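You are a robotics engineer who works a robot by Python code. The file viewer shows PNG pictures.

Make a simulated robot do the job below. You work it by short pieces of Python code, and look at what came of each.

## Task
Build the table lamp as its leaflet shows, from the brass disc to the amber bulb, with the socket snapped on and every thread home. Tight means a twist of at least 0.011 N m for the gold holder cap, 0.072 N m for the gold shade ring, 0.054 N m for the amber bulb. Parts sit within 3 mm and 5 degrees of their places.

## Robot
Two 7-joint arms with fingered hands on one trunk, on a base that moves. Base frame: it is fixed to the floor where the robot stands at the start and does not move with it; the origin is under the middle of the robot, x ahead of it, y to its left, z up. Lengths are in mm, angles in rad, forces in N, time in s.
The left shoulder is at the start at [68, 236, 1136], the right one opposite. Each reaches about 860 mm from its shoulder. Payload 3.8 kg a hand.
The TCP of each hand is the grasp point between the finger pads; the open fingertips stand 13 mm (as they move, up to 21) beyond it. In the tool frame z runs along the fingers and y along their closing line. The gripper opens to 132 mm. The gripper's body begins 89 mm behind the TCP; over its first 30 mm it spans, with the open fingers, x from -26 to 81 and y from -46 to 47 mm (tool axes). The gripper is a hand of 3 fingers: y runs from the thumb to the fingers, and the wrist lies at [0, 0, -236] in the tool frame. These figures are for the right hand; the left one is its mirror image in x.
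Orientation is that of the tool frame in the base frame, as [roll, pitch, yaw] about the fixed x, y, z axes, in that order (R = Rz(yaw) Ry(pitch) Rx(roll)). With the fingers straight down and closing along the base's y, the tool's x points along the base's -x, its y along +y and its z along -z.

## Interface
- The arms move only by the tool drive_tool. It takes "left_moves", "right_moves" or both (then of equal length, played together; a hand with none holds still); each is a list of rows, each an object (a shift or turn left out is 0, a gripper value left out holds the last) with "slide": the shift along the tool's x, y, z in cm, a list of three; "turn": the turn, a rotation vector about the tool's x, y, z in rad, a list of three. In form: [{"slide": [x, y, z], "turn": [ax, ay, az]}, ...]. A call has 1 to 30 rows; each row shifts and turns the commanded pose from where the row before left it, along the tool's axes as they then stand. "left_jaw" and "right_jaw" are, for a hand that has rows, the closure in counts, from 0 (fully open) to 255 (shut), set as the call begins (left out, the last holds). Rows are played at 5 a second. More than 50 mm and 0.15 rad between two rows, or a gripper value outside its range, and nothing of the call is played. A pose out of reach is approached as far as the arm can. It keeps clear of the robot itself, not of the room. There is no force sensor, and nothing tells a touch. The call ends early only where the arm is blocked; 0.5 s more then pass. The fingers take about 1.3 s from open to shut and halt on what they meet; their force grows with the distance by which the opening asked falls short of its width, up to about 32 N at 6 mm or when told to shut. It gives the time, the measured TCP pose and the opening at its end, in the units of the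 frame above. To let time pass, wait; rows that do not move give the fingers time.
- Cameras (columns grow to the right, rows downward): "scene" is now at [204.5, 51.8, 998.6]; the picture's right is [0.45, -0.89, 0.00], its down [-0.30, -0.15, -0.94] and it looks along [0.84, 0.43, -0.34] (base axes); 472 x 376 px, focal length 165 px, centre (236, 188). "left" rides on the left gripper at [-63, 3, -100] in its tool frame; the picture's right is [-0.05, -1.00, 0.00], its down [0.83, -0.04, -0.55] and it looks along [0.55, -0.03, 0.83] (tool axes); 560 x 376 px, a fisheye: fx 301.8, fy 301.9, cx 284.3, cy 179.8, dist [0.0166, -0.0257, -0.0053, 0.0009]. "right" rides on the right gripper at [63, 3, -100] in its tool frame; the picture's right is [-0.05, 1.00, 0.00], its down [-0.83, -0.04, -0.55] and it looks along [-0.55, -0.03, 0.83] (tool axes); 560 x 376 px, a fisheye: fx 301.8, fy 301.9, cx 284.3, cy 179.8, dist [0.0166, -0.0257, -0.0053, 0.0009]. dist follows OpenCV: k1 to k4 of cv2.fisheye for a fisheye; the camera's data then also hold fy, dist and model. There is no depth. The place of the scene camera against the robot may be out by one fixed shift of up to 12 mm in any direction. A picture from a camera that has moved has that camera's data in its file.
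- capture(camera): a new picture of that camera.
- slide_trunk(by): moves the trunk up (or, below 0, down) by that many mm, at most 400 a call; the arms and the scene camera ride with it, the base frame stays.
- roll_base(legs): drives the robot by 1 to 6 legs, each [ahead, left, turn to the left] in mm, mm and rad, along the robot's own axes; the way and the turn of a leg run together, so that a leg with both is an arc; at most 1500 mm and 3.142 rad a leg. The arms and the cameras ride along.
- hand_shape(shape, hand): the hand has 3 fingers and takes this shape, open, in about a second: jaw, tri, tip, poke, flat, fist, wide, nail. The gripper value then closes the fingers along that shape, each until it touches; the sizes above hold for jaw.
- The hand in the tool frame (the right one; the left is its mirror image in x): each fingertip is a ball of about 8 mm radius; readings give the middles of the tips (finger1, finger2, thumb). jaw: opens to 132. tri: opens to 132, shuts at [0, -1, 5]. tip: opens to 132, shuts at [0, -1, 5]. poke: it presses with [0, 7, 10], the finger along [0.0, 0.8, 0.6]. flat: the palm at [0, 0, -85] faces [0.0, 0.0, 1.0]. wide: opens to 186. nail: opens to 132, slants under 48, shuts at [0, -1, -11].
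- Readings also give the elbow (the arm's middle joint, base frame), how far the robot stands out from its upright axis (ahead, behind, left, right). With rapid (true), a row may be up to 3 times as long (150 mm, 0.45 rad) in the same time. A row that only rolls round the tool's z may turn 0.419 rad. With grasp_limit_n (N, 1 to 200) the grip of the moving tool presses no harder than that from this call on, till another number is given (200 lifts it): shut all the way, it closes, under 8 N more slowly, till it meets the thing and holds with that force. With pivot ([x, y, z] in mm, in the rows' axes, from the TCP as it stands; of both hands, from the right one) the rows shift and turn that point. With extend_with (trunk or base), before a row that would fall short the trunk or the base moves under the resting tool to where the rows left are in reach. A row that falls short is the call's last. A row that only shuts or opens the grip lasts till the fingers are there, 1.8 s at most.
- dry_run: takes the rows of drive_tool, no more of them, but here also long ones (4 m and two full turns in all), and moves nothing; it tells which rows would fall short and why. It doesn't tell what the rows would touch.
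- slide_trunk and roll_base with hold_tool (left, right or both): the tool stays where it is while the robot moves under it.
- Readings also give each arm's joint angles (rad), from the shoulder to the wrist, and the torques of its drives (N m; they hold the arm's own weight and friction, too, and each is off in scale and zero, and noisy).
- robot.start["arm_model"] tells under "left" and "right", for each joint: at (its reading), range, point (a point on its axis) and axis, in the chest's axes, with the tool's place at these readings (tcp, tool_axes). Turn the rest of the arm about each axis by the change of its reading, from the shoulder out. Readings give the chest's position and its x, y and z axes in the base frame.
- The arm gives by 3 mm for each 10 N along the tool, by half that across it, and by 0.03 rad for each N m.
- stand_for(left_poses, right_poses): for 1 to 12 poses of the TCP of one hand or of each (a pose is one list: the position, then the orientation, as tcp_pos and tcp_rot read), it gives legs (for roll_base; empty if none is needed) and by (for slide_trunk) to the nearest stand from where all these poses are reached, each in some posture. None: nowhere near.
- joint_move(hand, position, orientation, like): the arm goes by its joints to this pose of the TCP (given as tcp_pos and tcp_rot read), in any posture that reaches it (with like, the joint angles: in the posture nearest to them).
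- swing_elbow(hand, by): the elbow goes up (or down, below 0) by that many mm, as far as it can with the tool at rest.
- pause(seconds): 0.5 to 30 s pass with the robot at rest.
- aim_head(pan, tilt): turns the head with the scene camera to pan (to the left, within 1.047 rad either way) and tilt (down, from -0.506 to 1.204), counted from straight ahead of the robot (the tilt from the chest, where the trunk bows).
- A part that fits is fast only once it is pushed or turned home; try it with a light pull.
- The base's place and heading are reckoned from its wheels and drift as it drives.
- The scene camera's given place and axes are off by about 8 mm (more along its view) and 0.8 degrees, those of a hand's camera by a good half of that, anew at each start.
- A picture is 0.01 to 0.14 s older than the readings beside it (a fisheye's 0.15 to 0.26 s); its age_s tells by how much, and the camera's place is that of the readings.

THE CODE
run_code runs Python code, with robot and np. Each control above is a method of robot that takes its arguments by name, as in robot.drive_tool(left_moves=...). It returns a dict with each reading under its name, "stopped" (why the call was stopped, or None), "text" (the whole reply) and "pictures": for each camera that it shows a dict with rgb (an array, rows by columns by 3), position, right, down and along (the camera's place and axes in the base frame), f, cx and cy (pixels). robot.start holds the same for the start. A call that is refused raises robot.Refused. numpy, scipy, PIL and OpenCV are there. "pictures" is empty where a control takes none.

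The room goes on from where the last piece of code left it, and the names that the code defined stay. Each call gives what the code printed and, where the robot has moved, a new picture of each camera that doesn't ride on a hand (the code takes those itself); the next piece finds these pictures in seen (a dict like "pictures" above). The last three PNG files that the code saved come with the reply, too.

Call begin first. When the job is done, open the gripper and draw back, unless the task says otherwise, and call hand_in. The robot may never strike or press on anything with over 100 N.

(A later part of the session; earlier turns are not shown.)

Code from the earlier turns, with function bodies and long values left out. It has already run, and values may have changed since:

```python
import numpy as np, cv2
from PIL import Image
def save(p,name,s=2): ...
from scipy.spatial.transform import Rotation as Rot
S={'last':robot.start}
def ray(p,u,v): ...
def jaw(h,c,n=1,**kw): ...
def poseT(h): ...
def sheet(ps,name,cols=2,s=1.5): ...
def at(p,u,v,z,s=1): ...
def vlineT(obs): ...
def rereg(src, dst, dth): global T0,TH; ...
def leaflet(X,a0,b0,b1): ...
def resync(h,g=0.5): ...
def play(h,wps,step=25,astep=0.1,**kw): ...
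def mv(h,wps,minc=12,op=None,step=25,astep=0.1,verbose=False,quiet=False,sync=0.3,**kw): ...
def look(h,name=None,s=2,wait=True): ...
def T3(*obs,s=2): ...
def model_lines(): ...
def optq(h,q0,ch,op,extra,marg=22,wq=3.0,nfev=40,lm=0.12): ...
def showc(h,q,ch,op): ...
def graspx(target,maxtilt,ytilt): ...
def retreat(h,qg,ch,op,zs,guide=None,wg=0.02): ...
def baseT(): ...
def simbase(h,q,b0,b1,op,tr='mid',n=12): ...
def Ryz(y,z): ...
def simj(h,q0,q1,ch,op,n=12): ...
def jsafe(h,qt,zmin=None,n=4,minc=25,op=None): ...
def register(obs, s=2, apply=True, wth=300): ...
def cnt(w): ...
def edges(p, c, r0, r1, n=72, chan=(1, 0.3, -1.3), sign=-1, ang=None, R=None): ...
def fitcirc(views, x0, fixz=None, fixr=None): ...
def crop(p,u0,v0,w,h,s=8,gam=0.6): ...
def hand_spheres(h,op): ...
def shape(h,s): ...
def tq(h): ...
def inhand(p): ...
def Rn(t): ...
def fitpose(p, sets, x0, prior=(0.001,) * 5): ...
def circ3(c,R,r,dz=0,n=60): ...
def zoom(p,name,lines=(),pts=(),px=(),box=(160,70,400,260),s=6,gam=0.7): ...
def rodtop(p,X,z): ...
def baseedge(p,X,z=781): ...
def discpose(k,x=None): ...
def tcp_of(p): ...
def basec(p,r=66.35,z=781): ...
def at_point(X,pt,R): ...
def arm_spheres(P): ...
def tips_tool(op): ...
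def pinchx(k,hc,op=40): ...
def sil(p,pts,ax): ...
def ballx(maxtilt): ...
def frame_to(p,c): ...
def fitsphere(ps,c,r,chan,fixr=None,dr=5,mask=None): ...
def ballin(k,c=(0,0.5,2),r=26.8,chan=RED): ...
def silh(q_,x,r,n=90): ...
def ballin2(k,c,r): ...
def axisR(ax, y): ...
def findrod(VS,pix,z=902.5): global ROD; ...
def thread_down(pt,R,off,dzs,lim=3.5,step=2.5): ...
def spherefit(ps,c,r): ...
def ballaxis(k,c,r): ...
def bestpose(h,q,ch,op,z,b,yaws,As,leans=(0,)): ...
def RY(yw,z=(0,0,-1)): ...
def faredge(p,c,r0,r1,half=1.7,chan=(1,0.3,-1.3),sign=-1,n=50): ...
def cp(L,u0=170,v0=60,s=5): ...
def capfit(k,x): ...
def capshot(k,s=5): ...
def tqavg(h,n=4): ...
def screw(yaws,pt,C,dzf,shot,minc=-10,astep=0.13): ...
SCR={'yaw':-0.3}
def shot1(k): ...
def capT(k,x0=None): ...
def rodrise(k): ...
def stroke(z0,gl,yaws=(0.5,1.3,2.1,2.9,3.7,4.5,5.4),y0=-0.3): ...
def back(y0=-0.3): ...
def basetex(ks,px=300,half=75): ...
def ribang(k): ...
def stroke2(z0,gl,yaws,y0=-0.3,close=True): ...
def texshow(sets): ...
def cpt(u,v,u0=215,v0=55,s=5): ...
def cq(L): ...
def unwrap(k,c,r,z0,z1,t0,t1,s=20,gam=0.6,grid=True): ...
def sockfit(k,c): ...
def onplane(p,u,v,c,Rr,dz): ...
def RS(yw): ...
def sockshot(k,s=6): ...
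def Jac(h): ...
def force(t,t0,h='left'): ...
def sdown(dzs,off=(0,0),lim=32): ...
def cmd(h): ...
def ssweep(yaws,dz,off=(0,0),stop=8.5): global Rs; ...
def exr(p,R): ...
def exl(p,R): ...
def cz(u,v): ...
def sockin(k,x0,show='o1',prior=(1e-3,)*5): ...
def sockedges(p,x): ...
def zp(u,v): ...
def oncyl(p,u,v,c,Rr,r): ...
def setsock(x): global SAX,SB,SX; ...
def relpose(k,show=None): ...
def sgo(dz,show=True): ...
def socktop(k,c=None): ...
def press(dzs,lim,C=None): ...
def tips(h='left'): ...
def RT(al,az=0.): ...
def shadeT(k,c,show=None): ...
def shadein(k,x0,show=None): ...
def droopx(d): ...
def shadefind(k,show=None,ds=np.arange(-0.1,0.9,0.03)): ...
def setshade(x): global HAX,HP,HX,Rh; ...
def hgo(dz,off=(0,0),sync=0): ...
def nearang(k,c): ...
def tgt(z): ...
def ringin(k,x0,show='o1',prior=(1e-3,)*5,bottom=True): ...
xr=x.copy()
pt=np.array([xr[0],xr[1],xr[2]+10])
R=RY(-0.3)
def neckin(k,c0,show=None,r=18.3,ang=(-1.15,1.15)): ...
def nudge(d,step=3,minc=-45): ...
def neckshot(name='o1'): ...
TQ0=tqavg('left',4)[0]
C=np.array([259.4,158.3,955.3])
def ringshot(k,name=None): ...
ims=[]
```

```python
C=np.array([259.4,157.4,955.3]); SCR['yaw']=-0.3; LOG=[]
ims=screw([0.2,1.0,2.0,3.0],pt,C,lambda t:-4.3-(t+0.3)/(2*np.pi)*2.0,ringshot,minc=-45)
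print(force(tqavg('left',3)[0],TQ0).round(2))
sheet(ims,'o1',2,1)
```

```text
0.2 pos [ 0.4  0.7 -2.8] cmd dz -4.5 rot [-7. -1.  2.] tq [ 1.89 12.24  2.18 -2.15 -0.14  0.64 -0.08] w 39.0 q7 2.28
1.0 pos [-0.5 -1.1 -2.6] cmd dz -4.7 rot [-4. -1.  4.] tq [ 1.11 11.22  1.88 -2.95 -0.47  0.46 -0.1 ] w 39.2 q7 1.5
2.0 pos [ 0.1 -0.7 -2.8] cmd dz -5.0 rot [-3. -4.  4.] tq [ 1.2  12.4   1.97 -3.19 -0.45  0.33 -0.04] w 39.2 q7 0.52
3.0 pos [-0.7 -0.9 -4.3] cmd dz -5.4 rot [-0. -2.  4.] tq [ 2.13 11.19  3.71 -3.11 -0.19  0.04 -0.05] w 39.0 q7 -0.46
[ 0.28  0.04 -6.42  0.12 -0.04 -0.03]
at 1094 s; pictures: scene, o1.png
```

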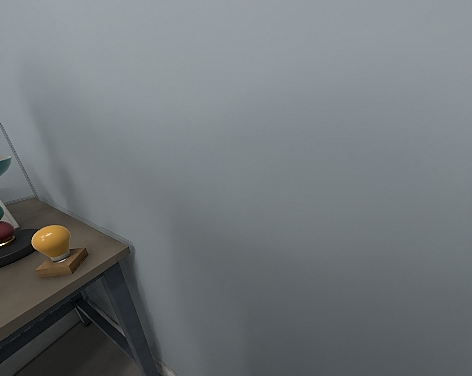

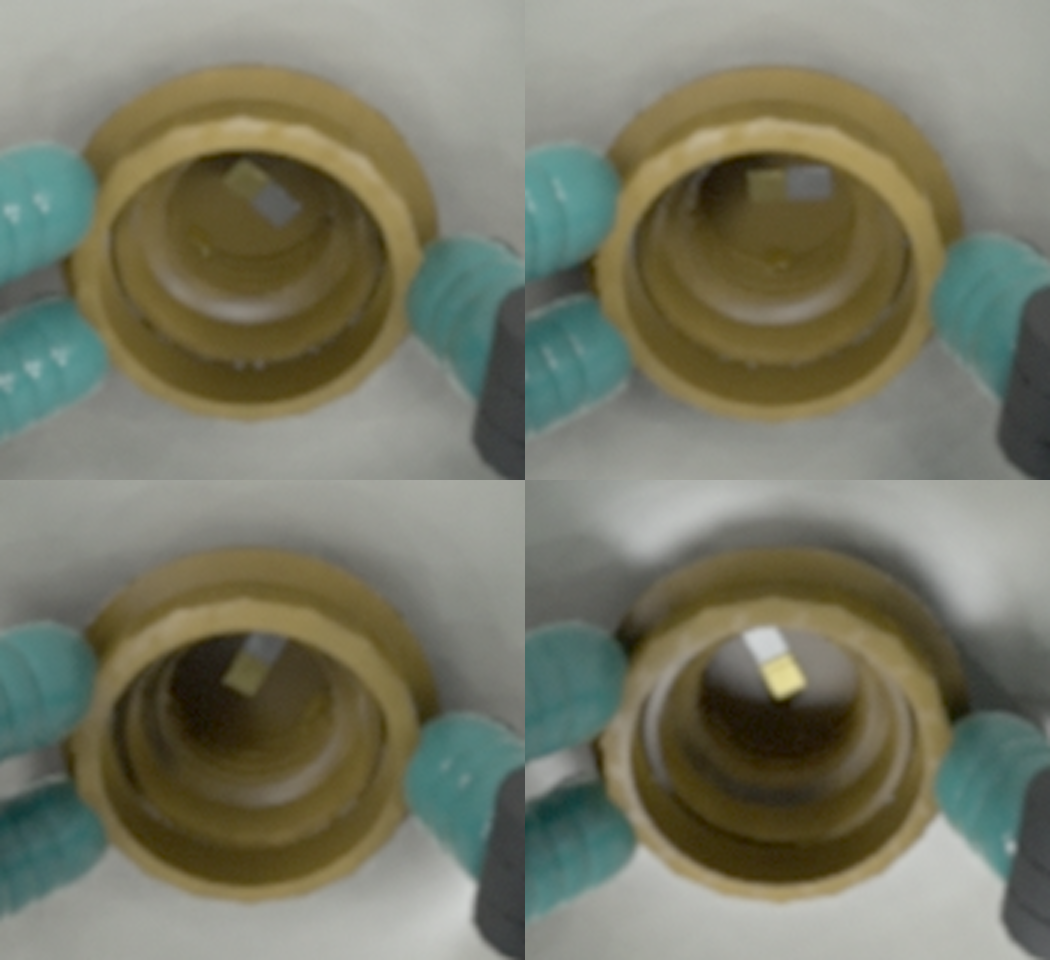

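```python
ims=screw([3.6,4.2,4.8,5.4],pt,C,lambda t:-5.4-(t-3.0)/(2*np.pi)*2.0,ringshot,minc=-45)
print(force(tqavg('left',3)[0],TQ0).round(2))
sheet(ims,'o1',2,1); save(LOG[-1][1],'k1.png',2)
```

```text
3.6 pos [-0.1 -0.8 -4.3] cmd dz -5.6 rot [ 1. -1.  2.] tq [ 2.16 11.08  3.65 -3.03 -0.22 -0.07 -0.02] w 38.6 q7 -1.06
4.2 pos [ 2.  -0.5 -4. ] cmd dz -5.8 rot [ 0. -3.  2.] tq [ 3.42 11.2   5.64 -3.45  0.02 -0.54 -0.06] w 38.6 q7 -1.65
4.8 pos [ 1.9 -1.1 -4.1] cmd dz -6.0 rot [-1.  1. -2.] tq [ 4.23 10.49  5.76 -3.08  0.37 -0.69 -0.06] w 38.6 q7 -2.25
5.4 pos [ 0.1 -1.8 -4.6] cmd dz -6.2 rot [-5. -4.  2.] tq [ 2.76  9.76  4.89 -2.97  0.1   0.12 -0.03] w 39.1 q7 -2.83
[-1.03 -1.74 -4.55  0.23 -0.06  0.01]
at 1103 s; pictures: scene, o1.png, k1.png
```

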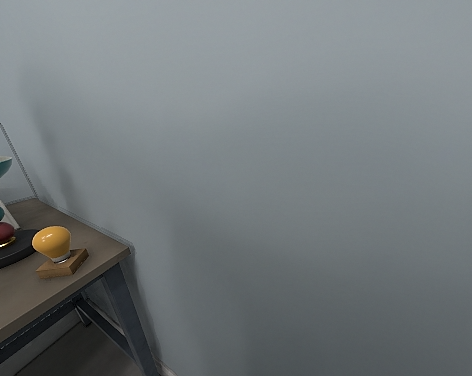

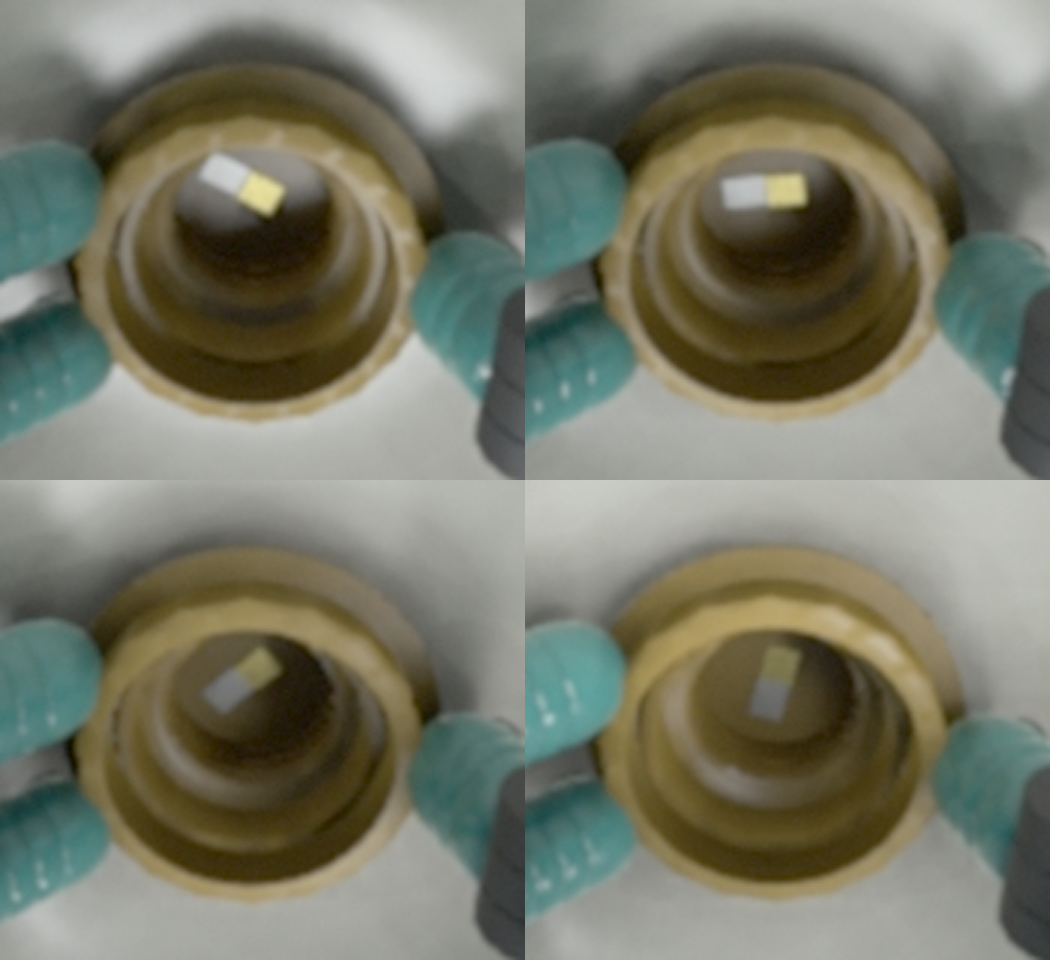

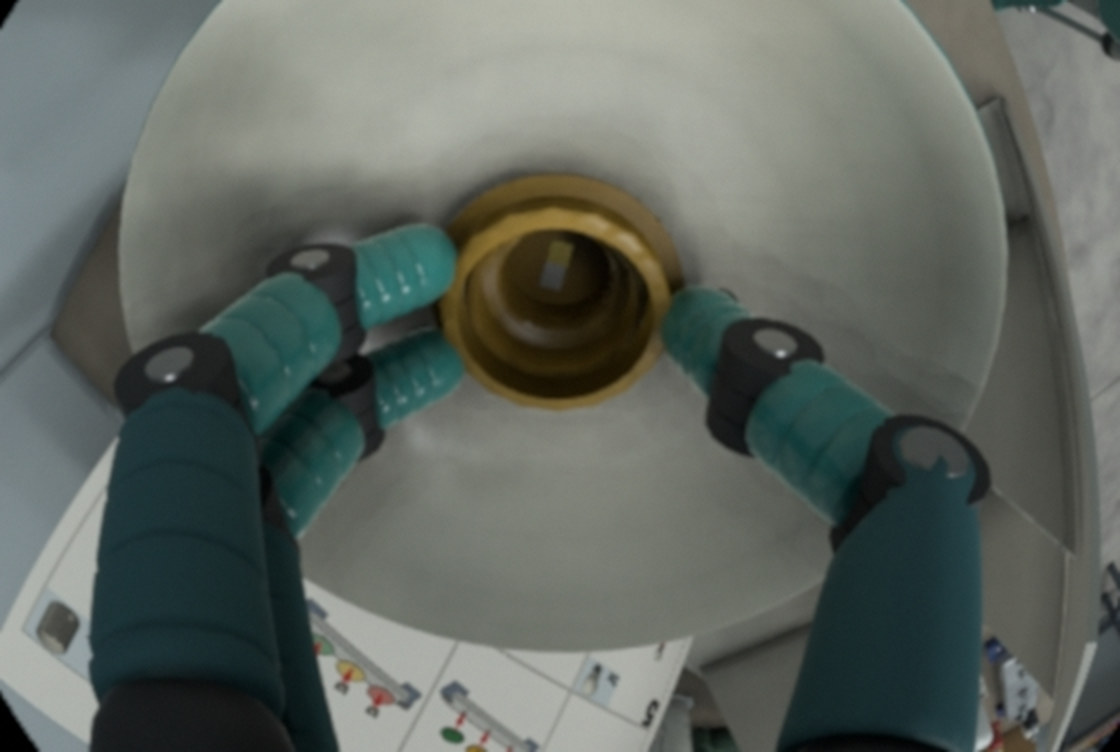

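```python
def hgoto(yw,dz,ptt=None,step=6,astep=0.13,sync=0,minc=-45):
    ptt=pt if ptt is None else ptt
    y0=SCR['yaw']; n=max(1,int(np.ceil(abs(yw-y0)/astep)))
    wps=[(at_point(C+[0,0,dz],ptt,RY(t)),RY(t)) for t in np.linspace(y0,yw,n+1)[1:]]
    mv('left',wps,step=step,astep=astep+0.01,minc=minc,sync=sync,quiet=True); SCR['yaw']=yw
    P,Rm=poseT('left'); return (P+Rm@ptt-C).round(1)
print(hgoto(5.4,-4.6,step=2))
jaw('left',150,2,grasp_limit_n=6); print(S['last']['left_grip_width'])
print(hgoto(5.4,3,step=3)); k1=look('left')
print(hgoto(-0.3,3)); k2=look('left','k1')
sheet([ringshot(k1),ringshot(k2)],'o1',2,1)
```

```text
[ 0.1 -1.7 -4.1]
53.7
[-0.5  0.   5.9]
[0.7 0.2 5.7]
at 1117 s; pictures: scene, k1.png, o1.png
```

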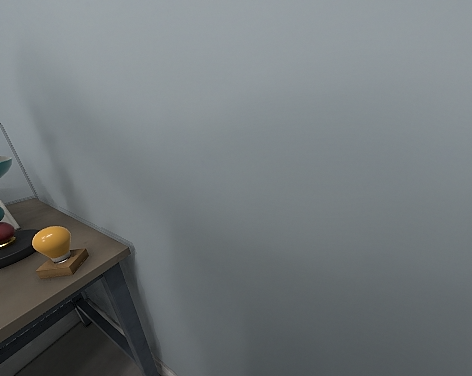

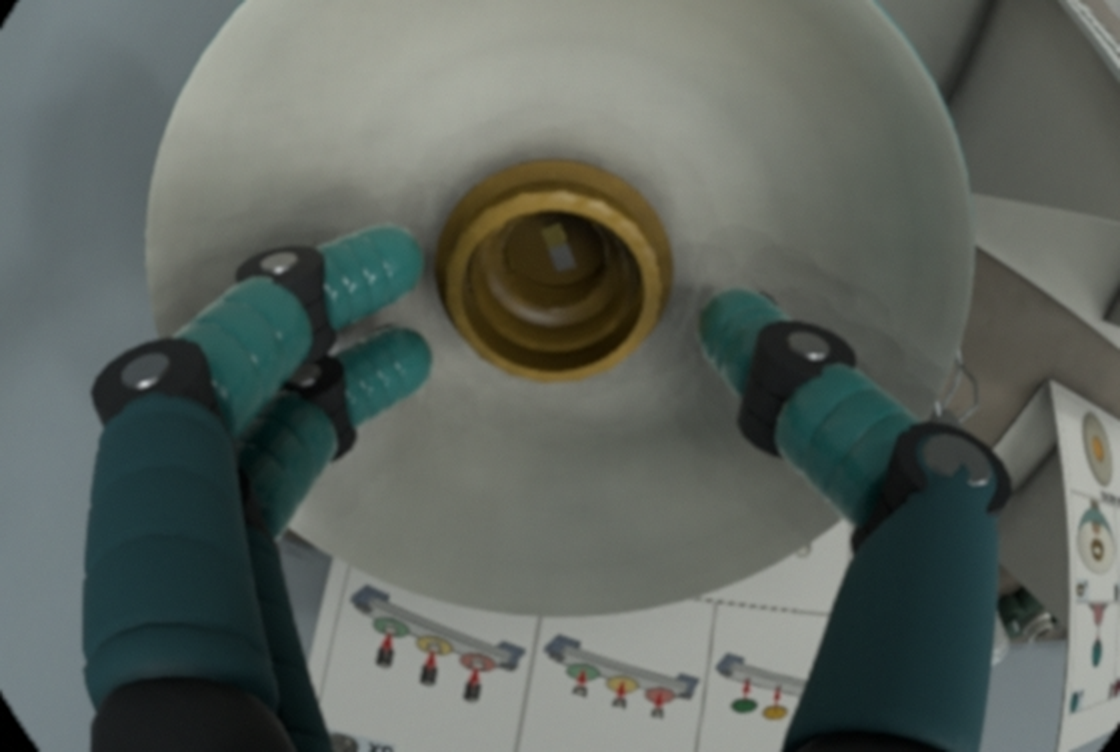

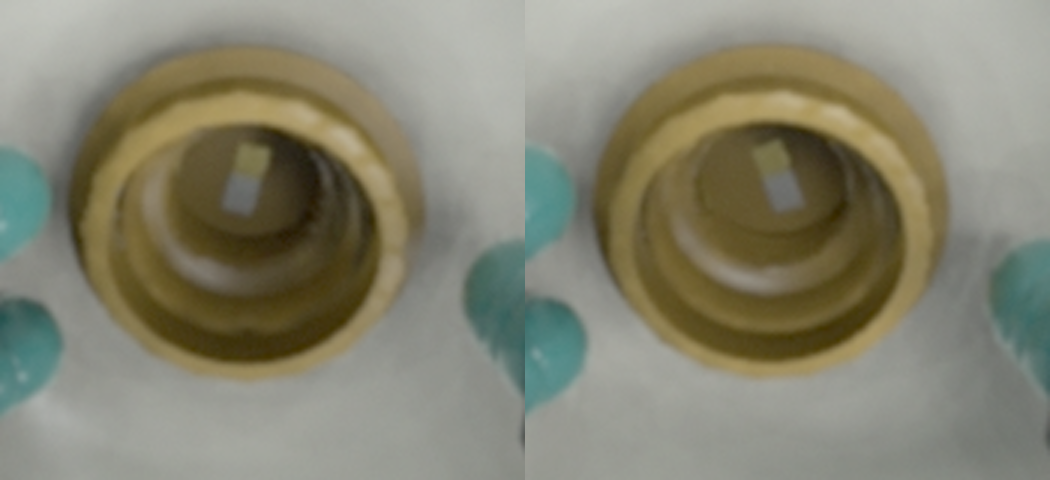

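```python
def ring2(k,x0,show=None):
    p=inhand(k); x=np.r_[x0[:3],0,0.]
    for it in range(5):
        Rr=Rn(x[3:5]); w=2.5 if it<2 else 1.2
        e1=edges(p,x[:3],19.4-w,19.4+w,n=72,chan=(1,1,-0.3),sign=1,R=Rr)
        e2=edges(p,x[:3]+9.5*Rr[:,2],27.3-w,27.3+w,n=40,chan=(0,0,1),sign=1,R=Rr,ang=(np.radians(125),np.radians(235)))
        x,e=fitpose(p,[(e1,19.2,0),(e2,27.3,9.5)],x,prior=(1e-3,1e-3,1e-3,100,100))
    Rr=Rn(x[3:5])
    if show: zoom(p,show,lines=[circ3(x[:3],Rr,19.2),circ3(x[:3],Rr,27.3,9.5)],px=np.r_[e1[:,:2],e2[:,:2]],box=(190,60,380,230),s=5,gam=0.6)
    return x,e
for kk in (LOG[0][1],LOG[-1][1]):
    print('held',*ring2(kk,xr))
P,Rm=poseT('left')
for kk in (k1,k2):
    x,e=ring2(kk,xr+[0,0,10,0,0],'o1'); Pk,Rk=tcp_of(kk); print(x.round(2),e,(Pk+Rk@x[:3]).round(1))
resync('left',0.8)
```

```text
held [-0.746  1.549  2.864  0.001  0.005] 0.1
held [-0.867  1.295  2.951  0.002 -0.003] 0.1
[-0.87  2.07 12.66  0.   -0.01] 0.1 [259.9 157.  962.7]
[-0.74  2.05 13.51 -0.    0.  ] 0.1 [260.1 156.8 962.2]
at 1117 s; pictures: o1.png
```

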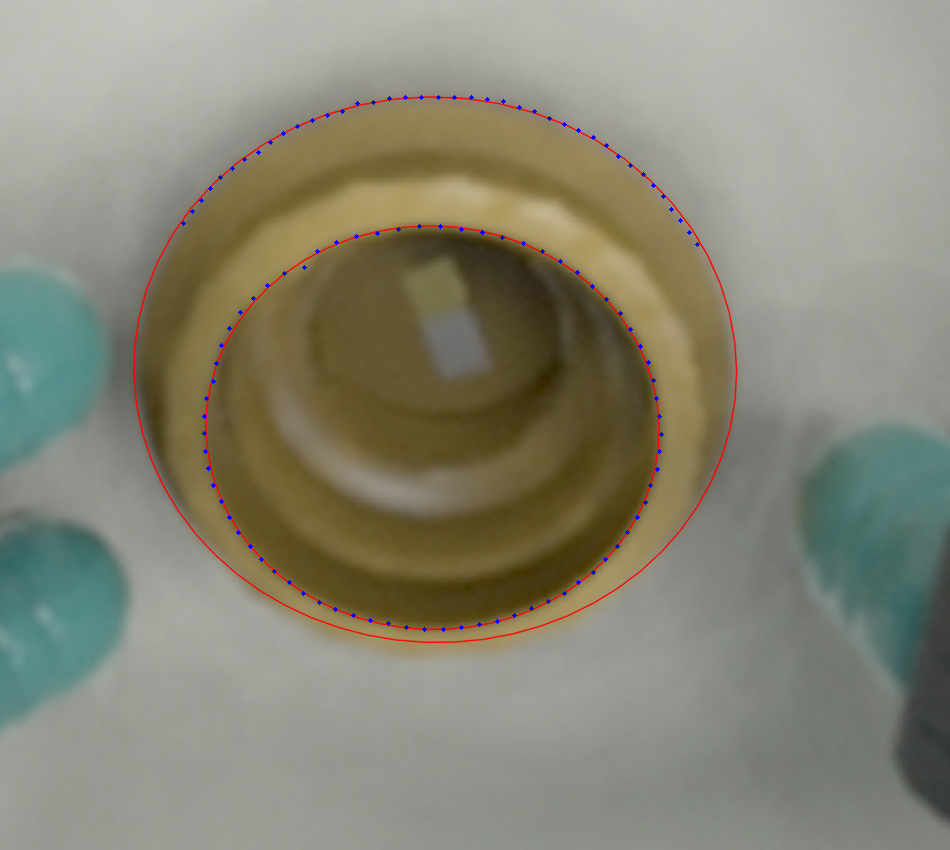

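```python
C=np.array([259.6,157.0,955.3])
print(hgoto(-0.3,-5.5,step=3,sync=0.4))
k=look('left'); print(*ring2(k,xr))
jaw('left',255,2,grasp_limit_n=6); print(S['last']['left_grip_width'])
k=look('left'); print(*ring2(k,xr))
LOG=[]
ims=screw([0.6,1.6,2.6,3.6,4.5,5.4],pt,C,lambda t:-6.0-(t+0.3)/(2*np.pi)*2.0,ringshot,minc=-45)
for yw,kk in LOG: print(yw,*ring2(kk,xr))
sheet(ims,'o1',3,1)
```

```text
[-1.8 -0.2 -5.6]
[ 0.123  1.775  1.819 -0.    -0.001] 0.05
39.6
[0.189 1.599 2.254 0.001 0.004] 0.06
0.6 pos [ 0.7 -0.9 -6.3] cmd dz -6.3 rot [-4.  4. -2.] tq [ 3.48 14.94  3.9  -4.42 -0.24 -0.75 -0.04] w 40.0 q7 1.88
1.6 pos [-0.5  1.  -4.8] cmd dz -6.6 rot [0. 4. 3.] tq [ 3.52 13.69  4.43 -3.46 -0.1  -0.32  0.01] w 39.9 q7 0.91
2.6 pos [ 0.4 -0.3 -5.3] cmd dz -6.9 rot [ 2. -1. -3.] tq [ 4.07 12.03  5.24 -2.51  0.6  -0.02  0.  ] w 39.9 q7 -0.08
3.6 pos [-0.4 -0.7 -6.2] cmd dz -7.2 rot [ 4. -2.  6.] tq [ 3.27 12.1   4.5  -2.96  0.18 -0.18  0.01] w 39.9 q7 -1.05
4.5 pos [ 0.3 -0.7 -6.1] cmd dz -7.5 rot [ 0. -2.  2.] tq [ 3.69 12.48  5.52 -3.79 -0.08 -0.22 -0.05] w 39.8 q7 -1.95
5.4 pos [-0.1 -1.  -7.5] cmd dz -7.8 rot [-6.  2.  4.] tq [ 3.25 11.62  5.35 -3.27 -0.2  -0.14  0.08] w 39.7 q7 -2.84
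0.6 [-0.229  1.344  2.246  0.    -0.   ] 0.09
1.6 [-0.183  1.575  2.328  0.    -0.001] 0.09
2.6 [-0.401  1.513  2.607  0.    -0.001] 0.1
3.6 [-1.388  1.678  0.854  0.001 -0.02 ] 0.17
4.5 [-0.838  1.516  1.504  0.001 -0.024] 0.15
5.4 [-0.237  1.547  2.929  0.    -0.001] 0.05
at 1135 s; pictures: scene, o1.png
```

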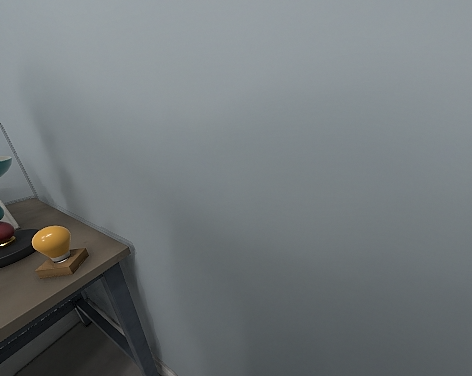

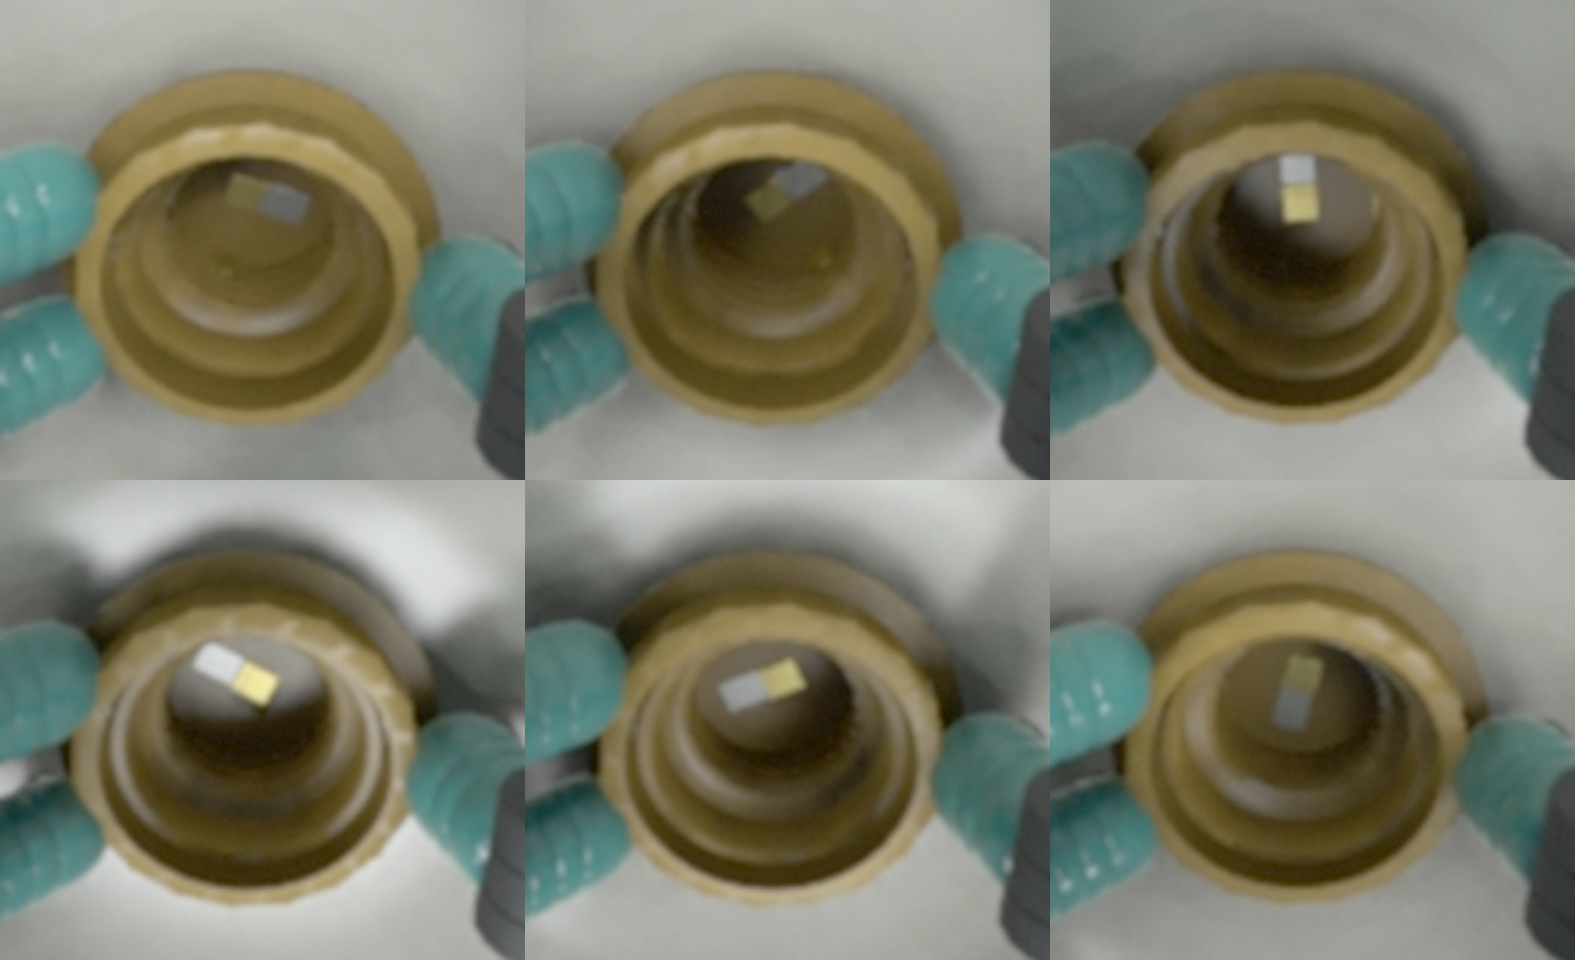

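```python
def reback(dzrel,dznew,cnt=153,lift=8,N=6):
    print(hgoto(SCR['yaw'],dzrel,step=2))
    jaw('left',cnt,2,grasp_limit_n=N); print('open',S['last']['left_grip_width'])
    print(hgoto(SCR['yaw'],dzrel+lift,step=3,sync=0.5)); 
    print(hgoto(-0.3,dzrel+lift,sync=0.6)); k=look('left'); x,e=ring2(k,xr+[0,0,lift,0,0]); Pk,Rk=tcp_of(k); print('ring',x.round(2),e,(Pk+Rk@x[:3]).round(1))
    print(hgoto(-0.3,dznew,step=3,sync=0.3)); k2=look('left'); print(*ring2(k2,xr))
    jaw('left',255,2,grasp_limit_n=N); print('shut',S['last']['left_grip_width']); k3=look('left'); print(*ring2(k3,xr))
    return k,k3
k,k3=reback(-7.0,-7.4)
save(k,'k1.png',2)
LOG=[]
ims=[ringshot(k3)]+screw([0.4,1.1,1.8,2.5,3.2],pt,C,lambda t:-7.9-(t+0.3)/(2*np.pi)*2.5,ringshot,minc=-45)
for yw,kk in LOG: print(yw,*ring2(kk,xr))
sheet(ims,'o1',3,1)
```

```text
[-0.2 -0.9 -7.4]
open 52.0
[-0.4 -0.4  3.7]
[-1.1 -0.4  1.8]
ring [-0.36  1.83 11.46 -0.   -0.  ] 0.05 [259.6 156.6 960. ]
[-0.1 -0.5 -7.9]
[-1.28   2.161  2.657  0.     0.   ] 0.1
shut 39.6
[-1.288  1.825  2.852 -0.    -0.001] 0.1
0.4 pos [ 0.2 -0.9 -7. ] cmd dz -8.2 rot [-2.  4.  0.] tq [ 2.09 13.59  1.41 -3.24 -0.29  0.67 -0.03] w 39.2 q7 2.08
1.1 pos [ 0.9 -2.1 -6.4] cmd dz -8.5 rot [-2.  6. -2.] tq [ 1.71 14.62  2.11 -3.65 -0.51  0.72 -0.02] w 39.2 q7 1.39
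1.8 pos [ 0.2 -1.3 -7.4] cmd dz -8.7 rot [-4.  9. -2.] tq [ 1.84 14.72  1.62 -4.24 -0.7   0.59 -0.05] w 39.1 q7 0.69
2.5 pos [-0.6  0.2 -8.1] cmd dz -9.0 rot [7. 5. 0.] tq [ 2.18 13.99  3.08 -3.89 -0.54  0.02 -0.09] w 39.1 q7 0.02
3.2 pos [-0.3  0.9 -9.8] cmd dz -9.3 rot [3. 5. 0.] tq [ 2.44 14.34  3.01 -4.35 -0.83 -0.18 -0.08] w 39.1 q7 -0.67
0.4 [-1.133  2.104  2.946 -0.001  0.014] 0.1
1.1 [-0.968  2.064  2.936  0.     0.01 ] 0.09
1.8 [-0.785  1.916  2.923  0.001  0.003] 0.05
2.5 [-0.822  1.64   3.112  0.002  0.011] 0.1
3.2 [-0.72   0.878  2.962  0.    -0.002] 0.11
at 1162 s; pictures: scene, k1.png, o1.png
```

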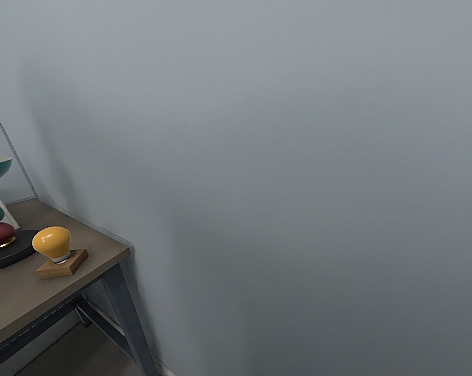

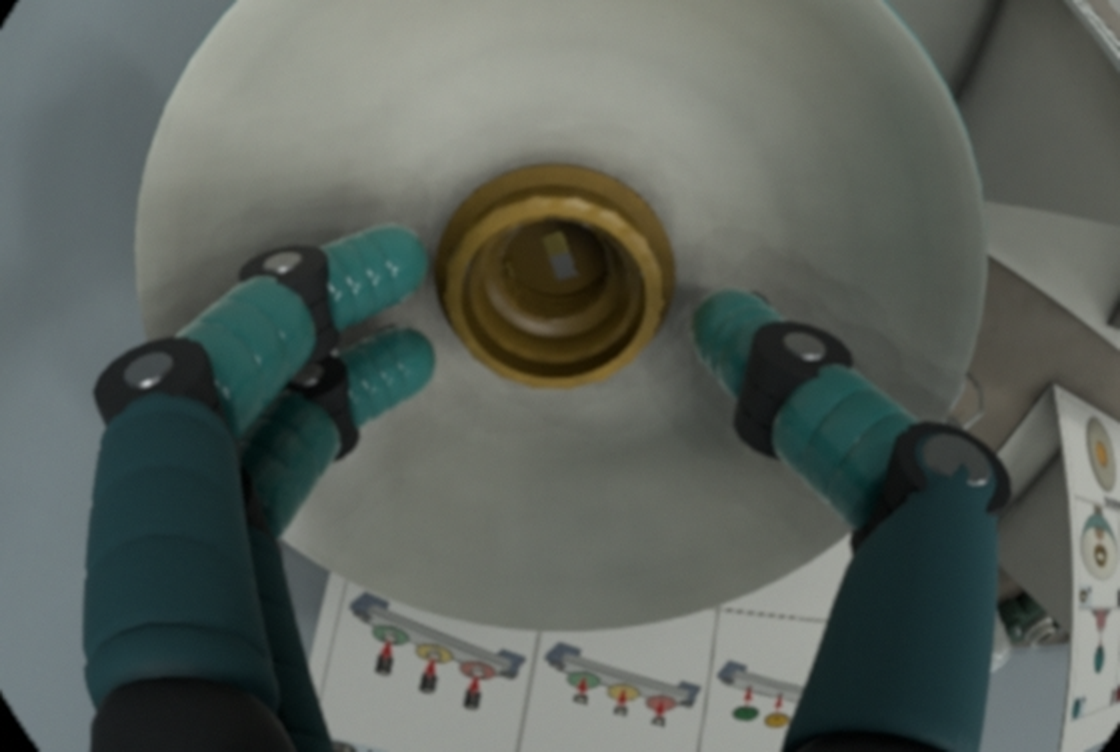

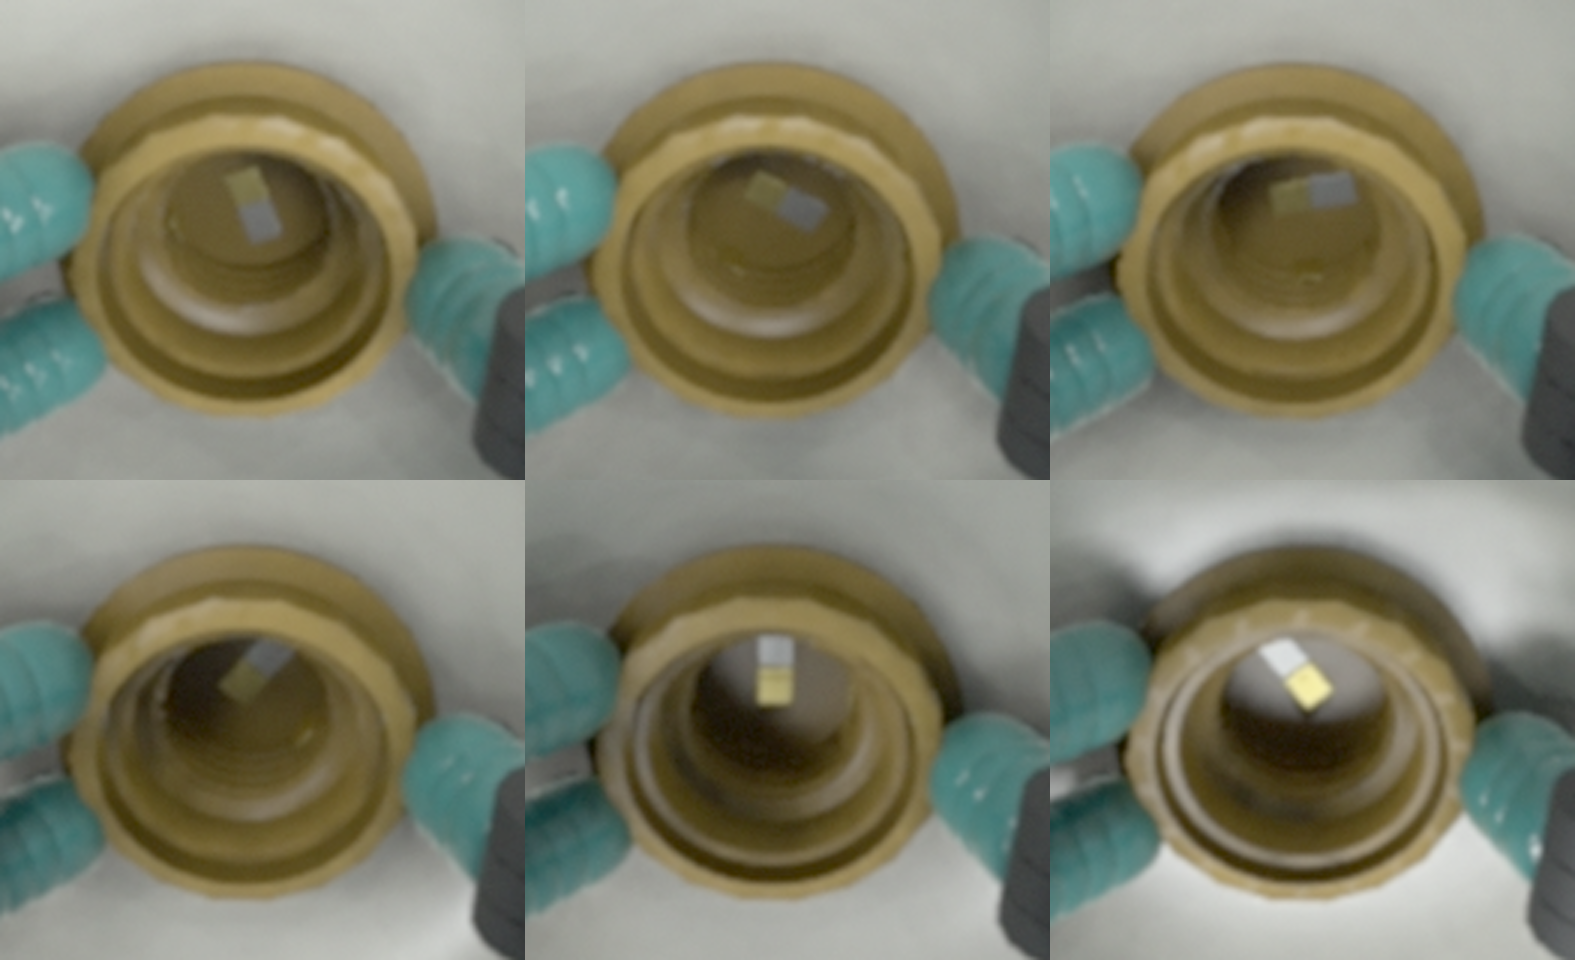

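```python
def facet(k,x=None):
    p=inhand(k); x=ring2(k,xr)[0] if x is None else x
    e=edges(p,x[:3]+[0,0,0.3],20.8,25,n=160,chan=(0,0,1),sign=1,ang=(-1.05,1.05))
    o=np.array(p['position']); d=np.array([ray(p,u,v) for u,v in e[:,:2]]); X=o+d*((x[2]+0.3-o[2])/d[:,2])[:,None]-x[:3]
    r=np.hypot(X[:,0],X[:,1]); t=np.arctan2(X[:,1],X[:,0]); out={}
    for n in (12,14,16,18,20,24):
        A=np.c_[np.ones_like(t),t,t*t,t**3,t**4,np.cos(n*t),np.sin(n*t)]; c=np.linalg.lstsq(A,r,rcond=None)[0]; out[n]=(round(float(np.hypot(c[5],c[6])),3),round(float(np.arctan2(c[6],c[5])/n),3))
    return out
for yw,kk in LOG: print(yw,facet(kk))
LOG=[]
ims=screw([3.3,3.4,3.5,3.6,3.7,3.8],pt,C,lambda t:-9.3-(t-3.2)/(2*np.pi)*2.0,ringshot,minc=-45)
for yw,kk in LOG: print(yw,facet(kk))
print(tqavg('left',6))
sheet(ims,'o1',3,1)
```

```text
0.4 {12: (0.047, -0.185), 14: (0.023, -0.007), 16: (0.151, 0.155), 18: (0.231, 0.155), 20: (0.071, 0.154), 24: (0.022, -0.128)}
1.1 {12: (0.133, -0.101), 14: (0.164, 0.031), 16: (0.291, 0.153), 18: (0.363, -0.158), 20: (0.191, -0.062), 24: (0.158, 0.122)}
1.8 {12: (0.076, 0.039), 14: (0.057, 0.115), 16: (0.106, -0.181), 18: (0.128, 0.16), 20: (0.1, 0.125), 24: (0.066, -0.014)}
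2.5 {12: (0.084, 0.027), 14: (0.089, 0.132), 16: (0.126, -0.178), 18: (0.076, 0.168), 20: (0.113, 0.102), 24: (0.09, -0.048)}
3.2 {12: (0.074, 0.061), 14: (0.108, 0.153), 16: (0.097, -0.163), 18: (0.056, 0.134), 20: (0.123, 0.109), 24: (0.077, -0.026)}
3.3 pos [-0.3  0.7 -9.7] cmd dz -9.3 rot [ 0.  6. -3.] tq [ 2.81 13.58  3.48 -4.47 -0.48 -0.47 -0.09] w 39.1 q7 -0.78
3.4 pos [-0.3  0.8 -9.6] cmd dz -9.4 rot [-1.  7. -1.] tq [ 2.97 14.06  4.39 -4.73 -0.45 -0.49 -0.06] w 39.1 q7 -0.88
3.5 pos [-0.2  0.9 -9.8] cmd dz -9.4 rot [1. 8. 3.] tq [ 3.29 13.02  4.29 -3.93 -0.43 -0.46 -0.11] w 39.1 q7 -0.97
3.6 pos [-0.1  0.7 -9.8] cmd dz -9.4 rot [-1.  7. -0.] tq [ 2.83 13.68  4.53 -4.4  -0.38 -0.61  0.06] w 39.1 q7 -1.08
3.7 pos [-0.   0.9 -9.9] cmd dz -9.5 rot [ 7.  8. -3.] tq [ 3.33 12.91  4.01 -4.45 -0.4  -0.48 -0.07] w 39.1 q7 -1.18
3.8 pos [ 0.   0.9 -9.9] cmd dz -9.5 rot [5. 7. 3.] tq [ 2.93 13.25  4.3  -4.38 -0.56 -0.47 -0.11] w 39.1 q7 -1.27
3.3 {12: (0.077, 0.039), 14: (0.057, 0.146), 16: (0.107, -0.171), 18: (0.074, 0.145), 20: (0.103, 0.103), 24: (0.059, -0.041)}
3.4 {12: (0.077, 0.017), 14: (0.068, 0.171), 16: (0.107, -0.166), 18: (0.059, 0.138), 20: (0.105, 0.109), 24: (0.05, -0.024)}
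3.5 {12: (0.069, 0.043), 14: (0.071, 0.126), 16: (0.09, -0.187), 18: (0.089, 0.148), 20: (0.095, 0.11), 24: (0.056, -0.036)}
3.6 {12: (0.058, 0.049), 14: (0.062, 0.149), 16: (0.091, -0.177), 18: (0.088, 0.142), 20: (0.102, 0.111), 24: (0.056, -0.033)}
3.7 {12: (0.062, 0.039), 14: (0.056, 0.137), 16: (0.072, -0.178), 18: (0.083, 0.139), 20: (0.101, 0.115), 24: (0.049, -0.024)}
3.8 {12: (0.057, 0.056), 14: (0.043, 0.125), 16: (0.067, -0.179), 18: (0.092, 0.142), 20: (0.097, 0.12), 24: (0.055, -0.015)}
(array([ 2.917, 13.372,  4.16 , -4.305, -0.483, -0.475, -0.02 ]), array([0.233, 0.237, 0.17 , 0.161, 0.021, 0.022, 0.039]))
at 1171 s; pictures: scene, o1.png
```

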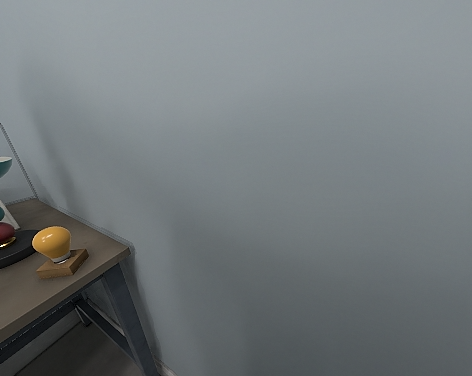

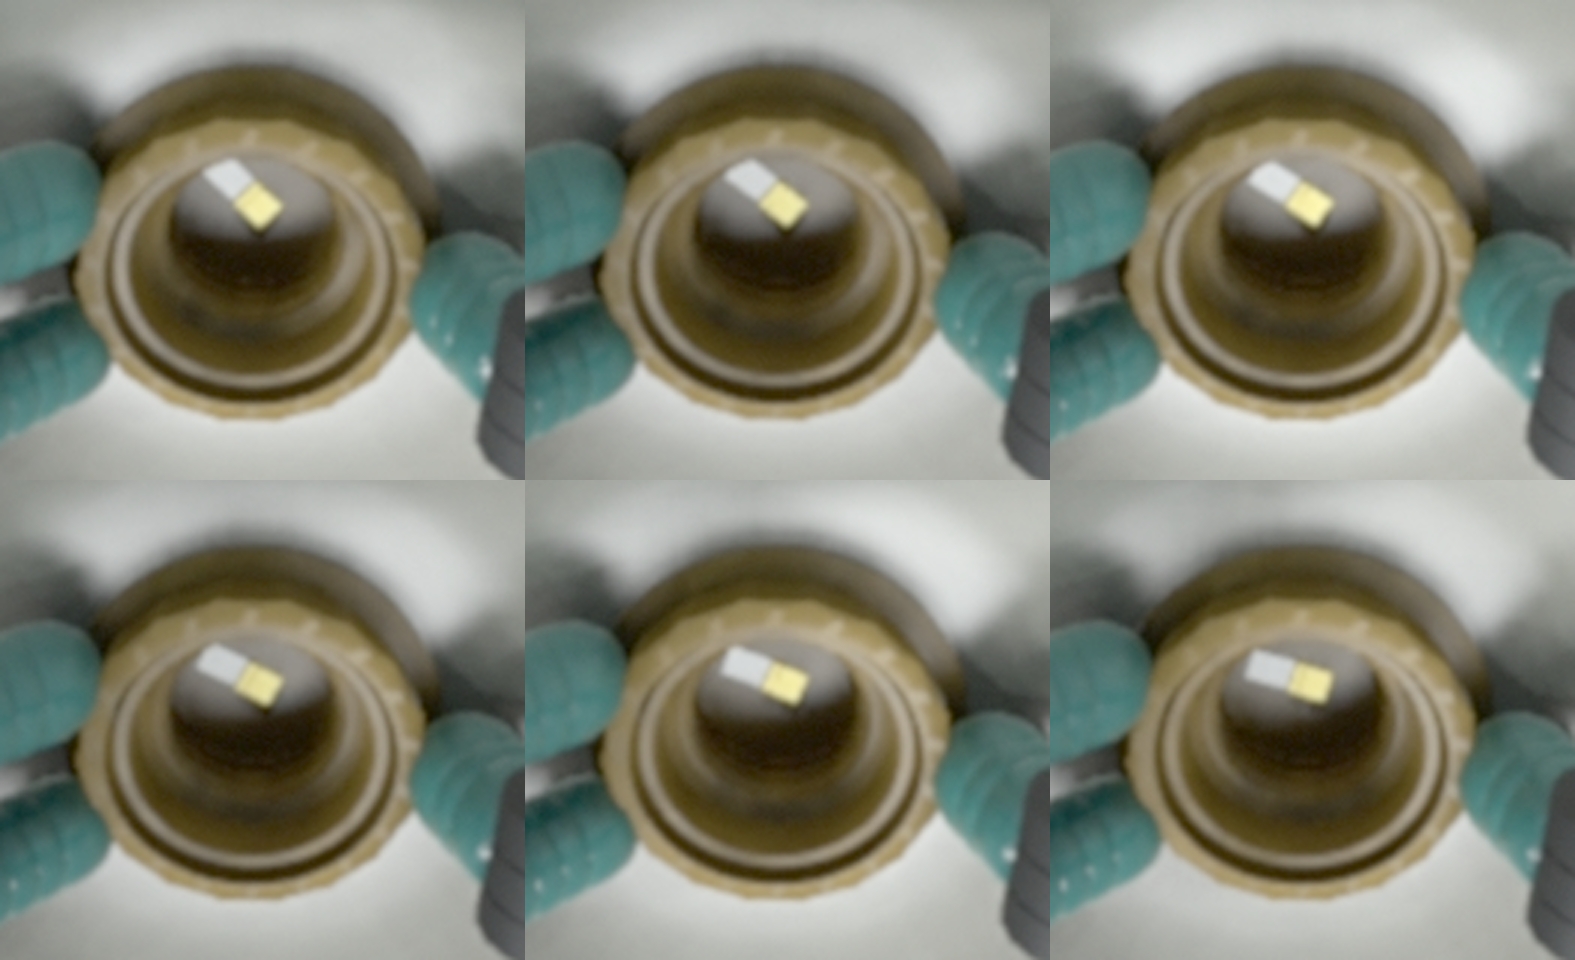

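```python
LOG=[]
ims=screw([4.07,4.34,4.6,4.87,5.14,5.4],pt,C,lambda t:-9.5-(t-3.8)/(2*np.pi)*2.5,ringshot,minc=-45)
for yw,kk in LOG: print(yw,facet(kk)[18],ring2(kk,xr)[0].round(2))
print(tqavg('left',6))
sheet(ims,'o1',3,1)
```

```text
4.07 pos [ 0.4  0.4 -8.3] cmd dz -9.6 rot [5. 2. 3.] tq [ 3.5  13.93  4.58 -4.52 -0.53 -0.87 -0.07] w 39.1 q7 -1.54
4.34 pos [ 1.3  1.4 -8.3] cmd dz -9.7 rot [ 2.  3. -2.] tq [ 3.75 12.9   4.85 -4.87 -0.55 -0.53 -0.01] w 39.9 q7 -1.8
4.6 pos [ 1.   1.1 -8.3] cmd dz -9.8 rot [3. 7. 2.] tq [ 3.27 12.55  5.81 -3.71 -0.19 -0.28  0.02] w 40.0 q7 -2.05
4.87 pos [ 1.2  1.  -8.6] cmd dz -9.9 rot [ 2.  4. -0.] tq [ 3.73 11.71  4.74 -3.25 -0.11 -0.27 -0.03] w 40.0 q7 -2.33
5.14 pos [ 1.4  0.6 -8.5] cmd dz -10.0 rot [6. 7. 2.] tq [ 4.28 11.7   6.15 -4.36 -0.16 -0.64 -0.1 ] w 40.0 q7 -2.6
5.4 pos [ 1.  -0.6 -8.3] cmd dz -10.1 rot [ 4.  4. -1.] tq [ 4.21 12.12  5.82 -4.02 -0.08 -0.8  -0.01] w 40.0 q7 -2.86
4.07 (0.094, 0.145) [-0.74  0.64  3.04 -0.   -0.  ]
4.34 (0.072, 0.161) [-0.98  0.35  3.01 -0.    0.  ]
4.6 (0.127, 0.146) [-1.17  0.61  2.98 -0.    0.  ]
4.87 (0.169, 0.143) [-1.04  0.65  3.29 -0.    0.01]
5.14 (0.16, 0.143) [-1.    0.58  3.44 -0.    0.02]
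5.4 (0.174, 0.146) [-1.02  0.43  3.63 -0.    0.02]
(array([ 4.16 , 12.323,  6.338, -4.012, -0.088, -0.852, -0.04 ]), array([0.145, 0.531, 0.287, 0.181, 0.03 , 0.016, 0.033]))
at 1182 s; pictures: scene, o1.png
```

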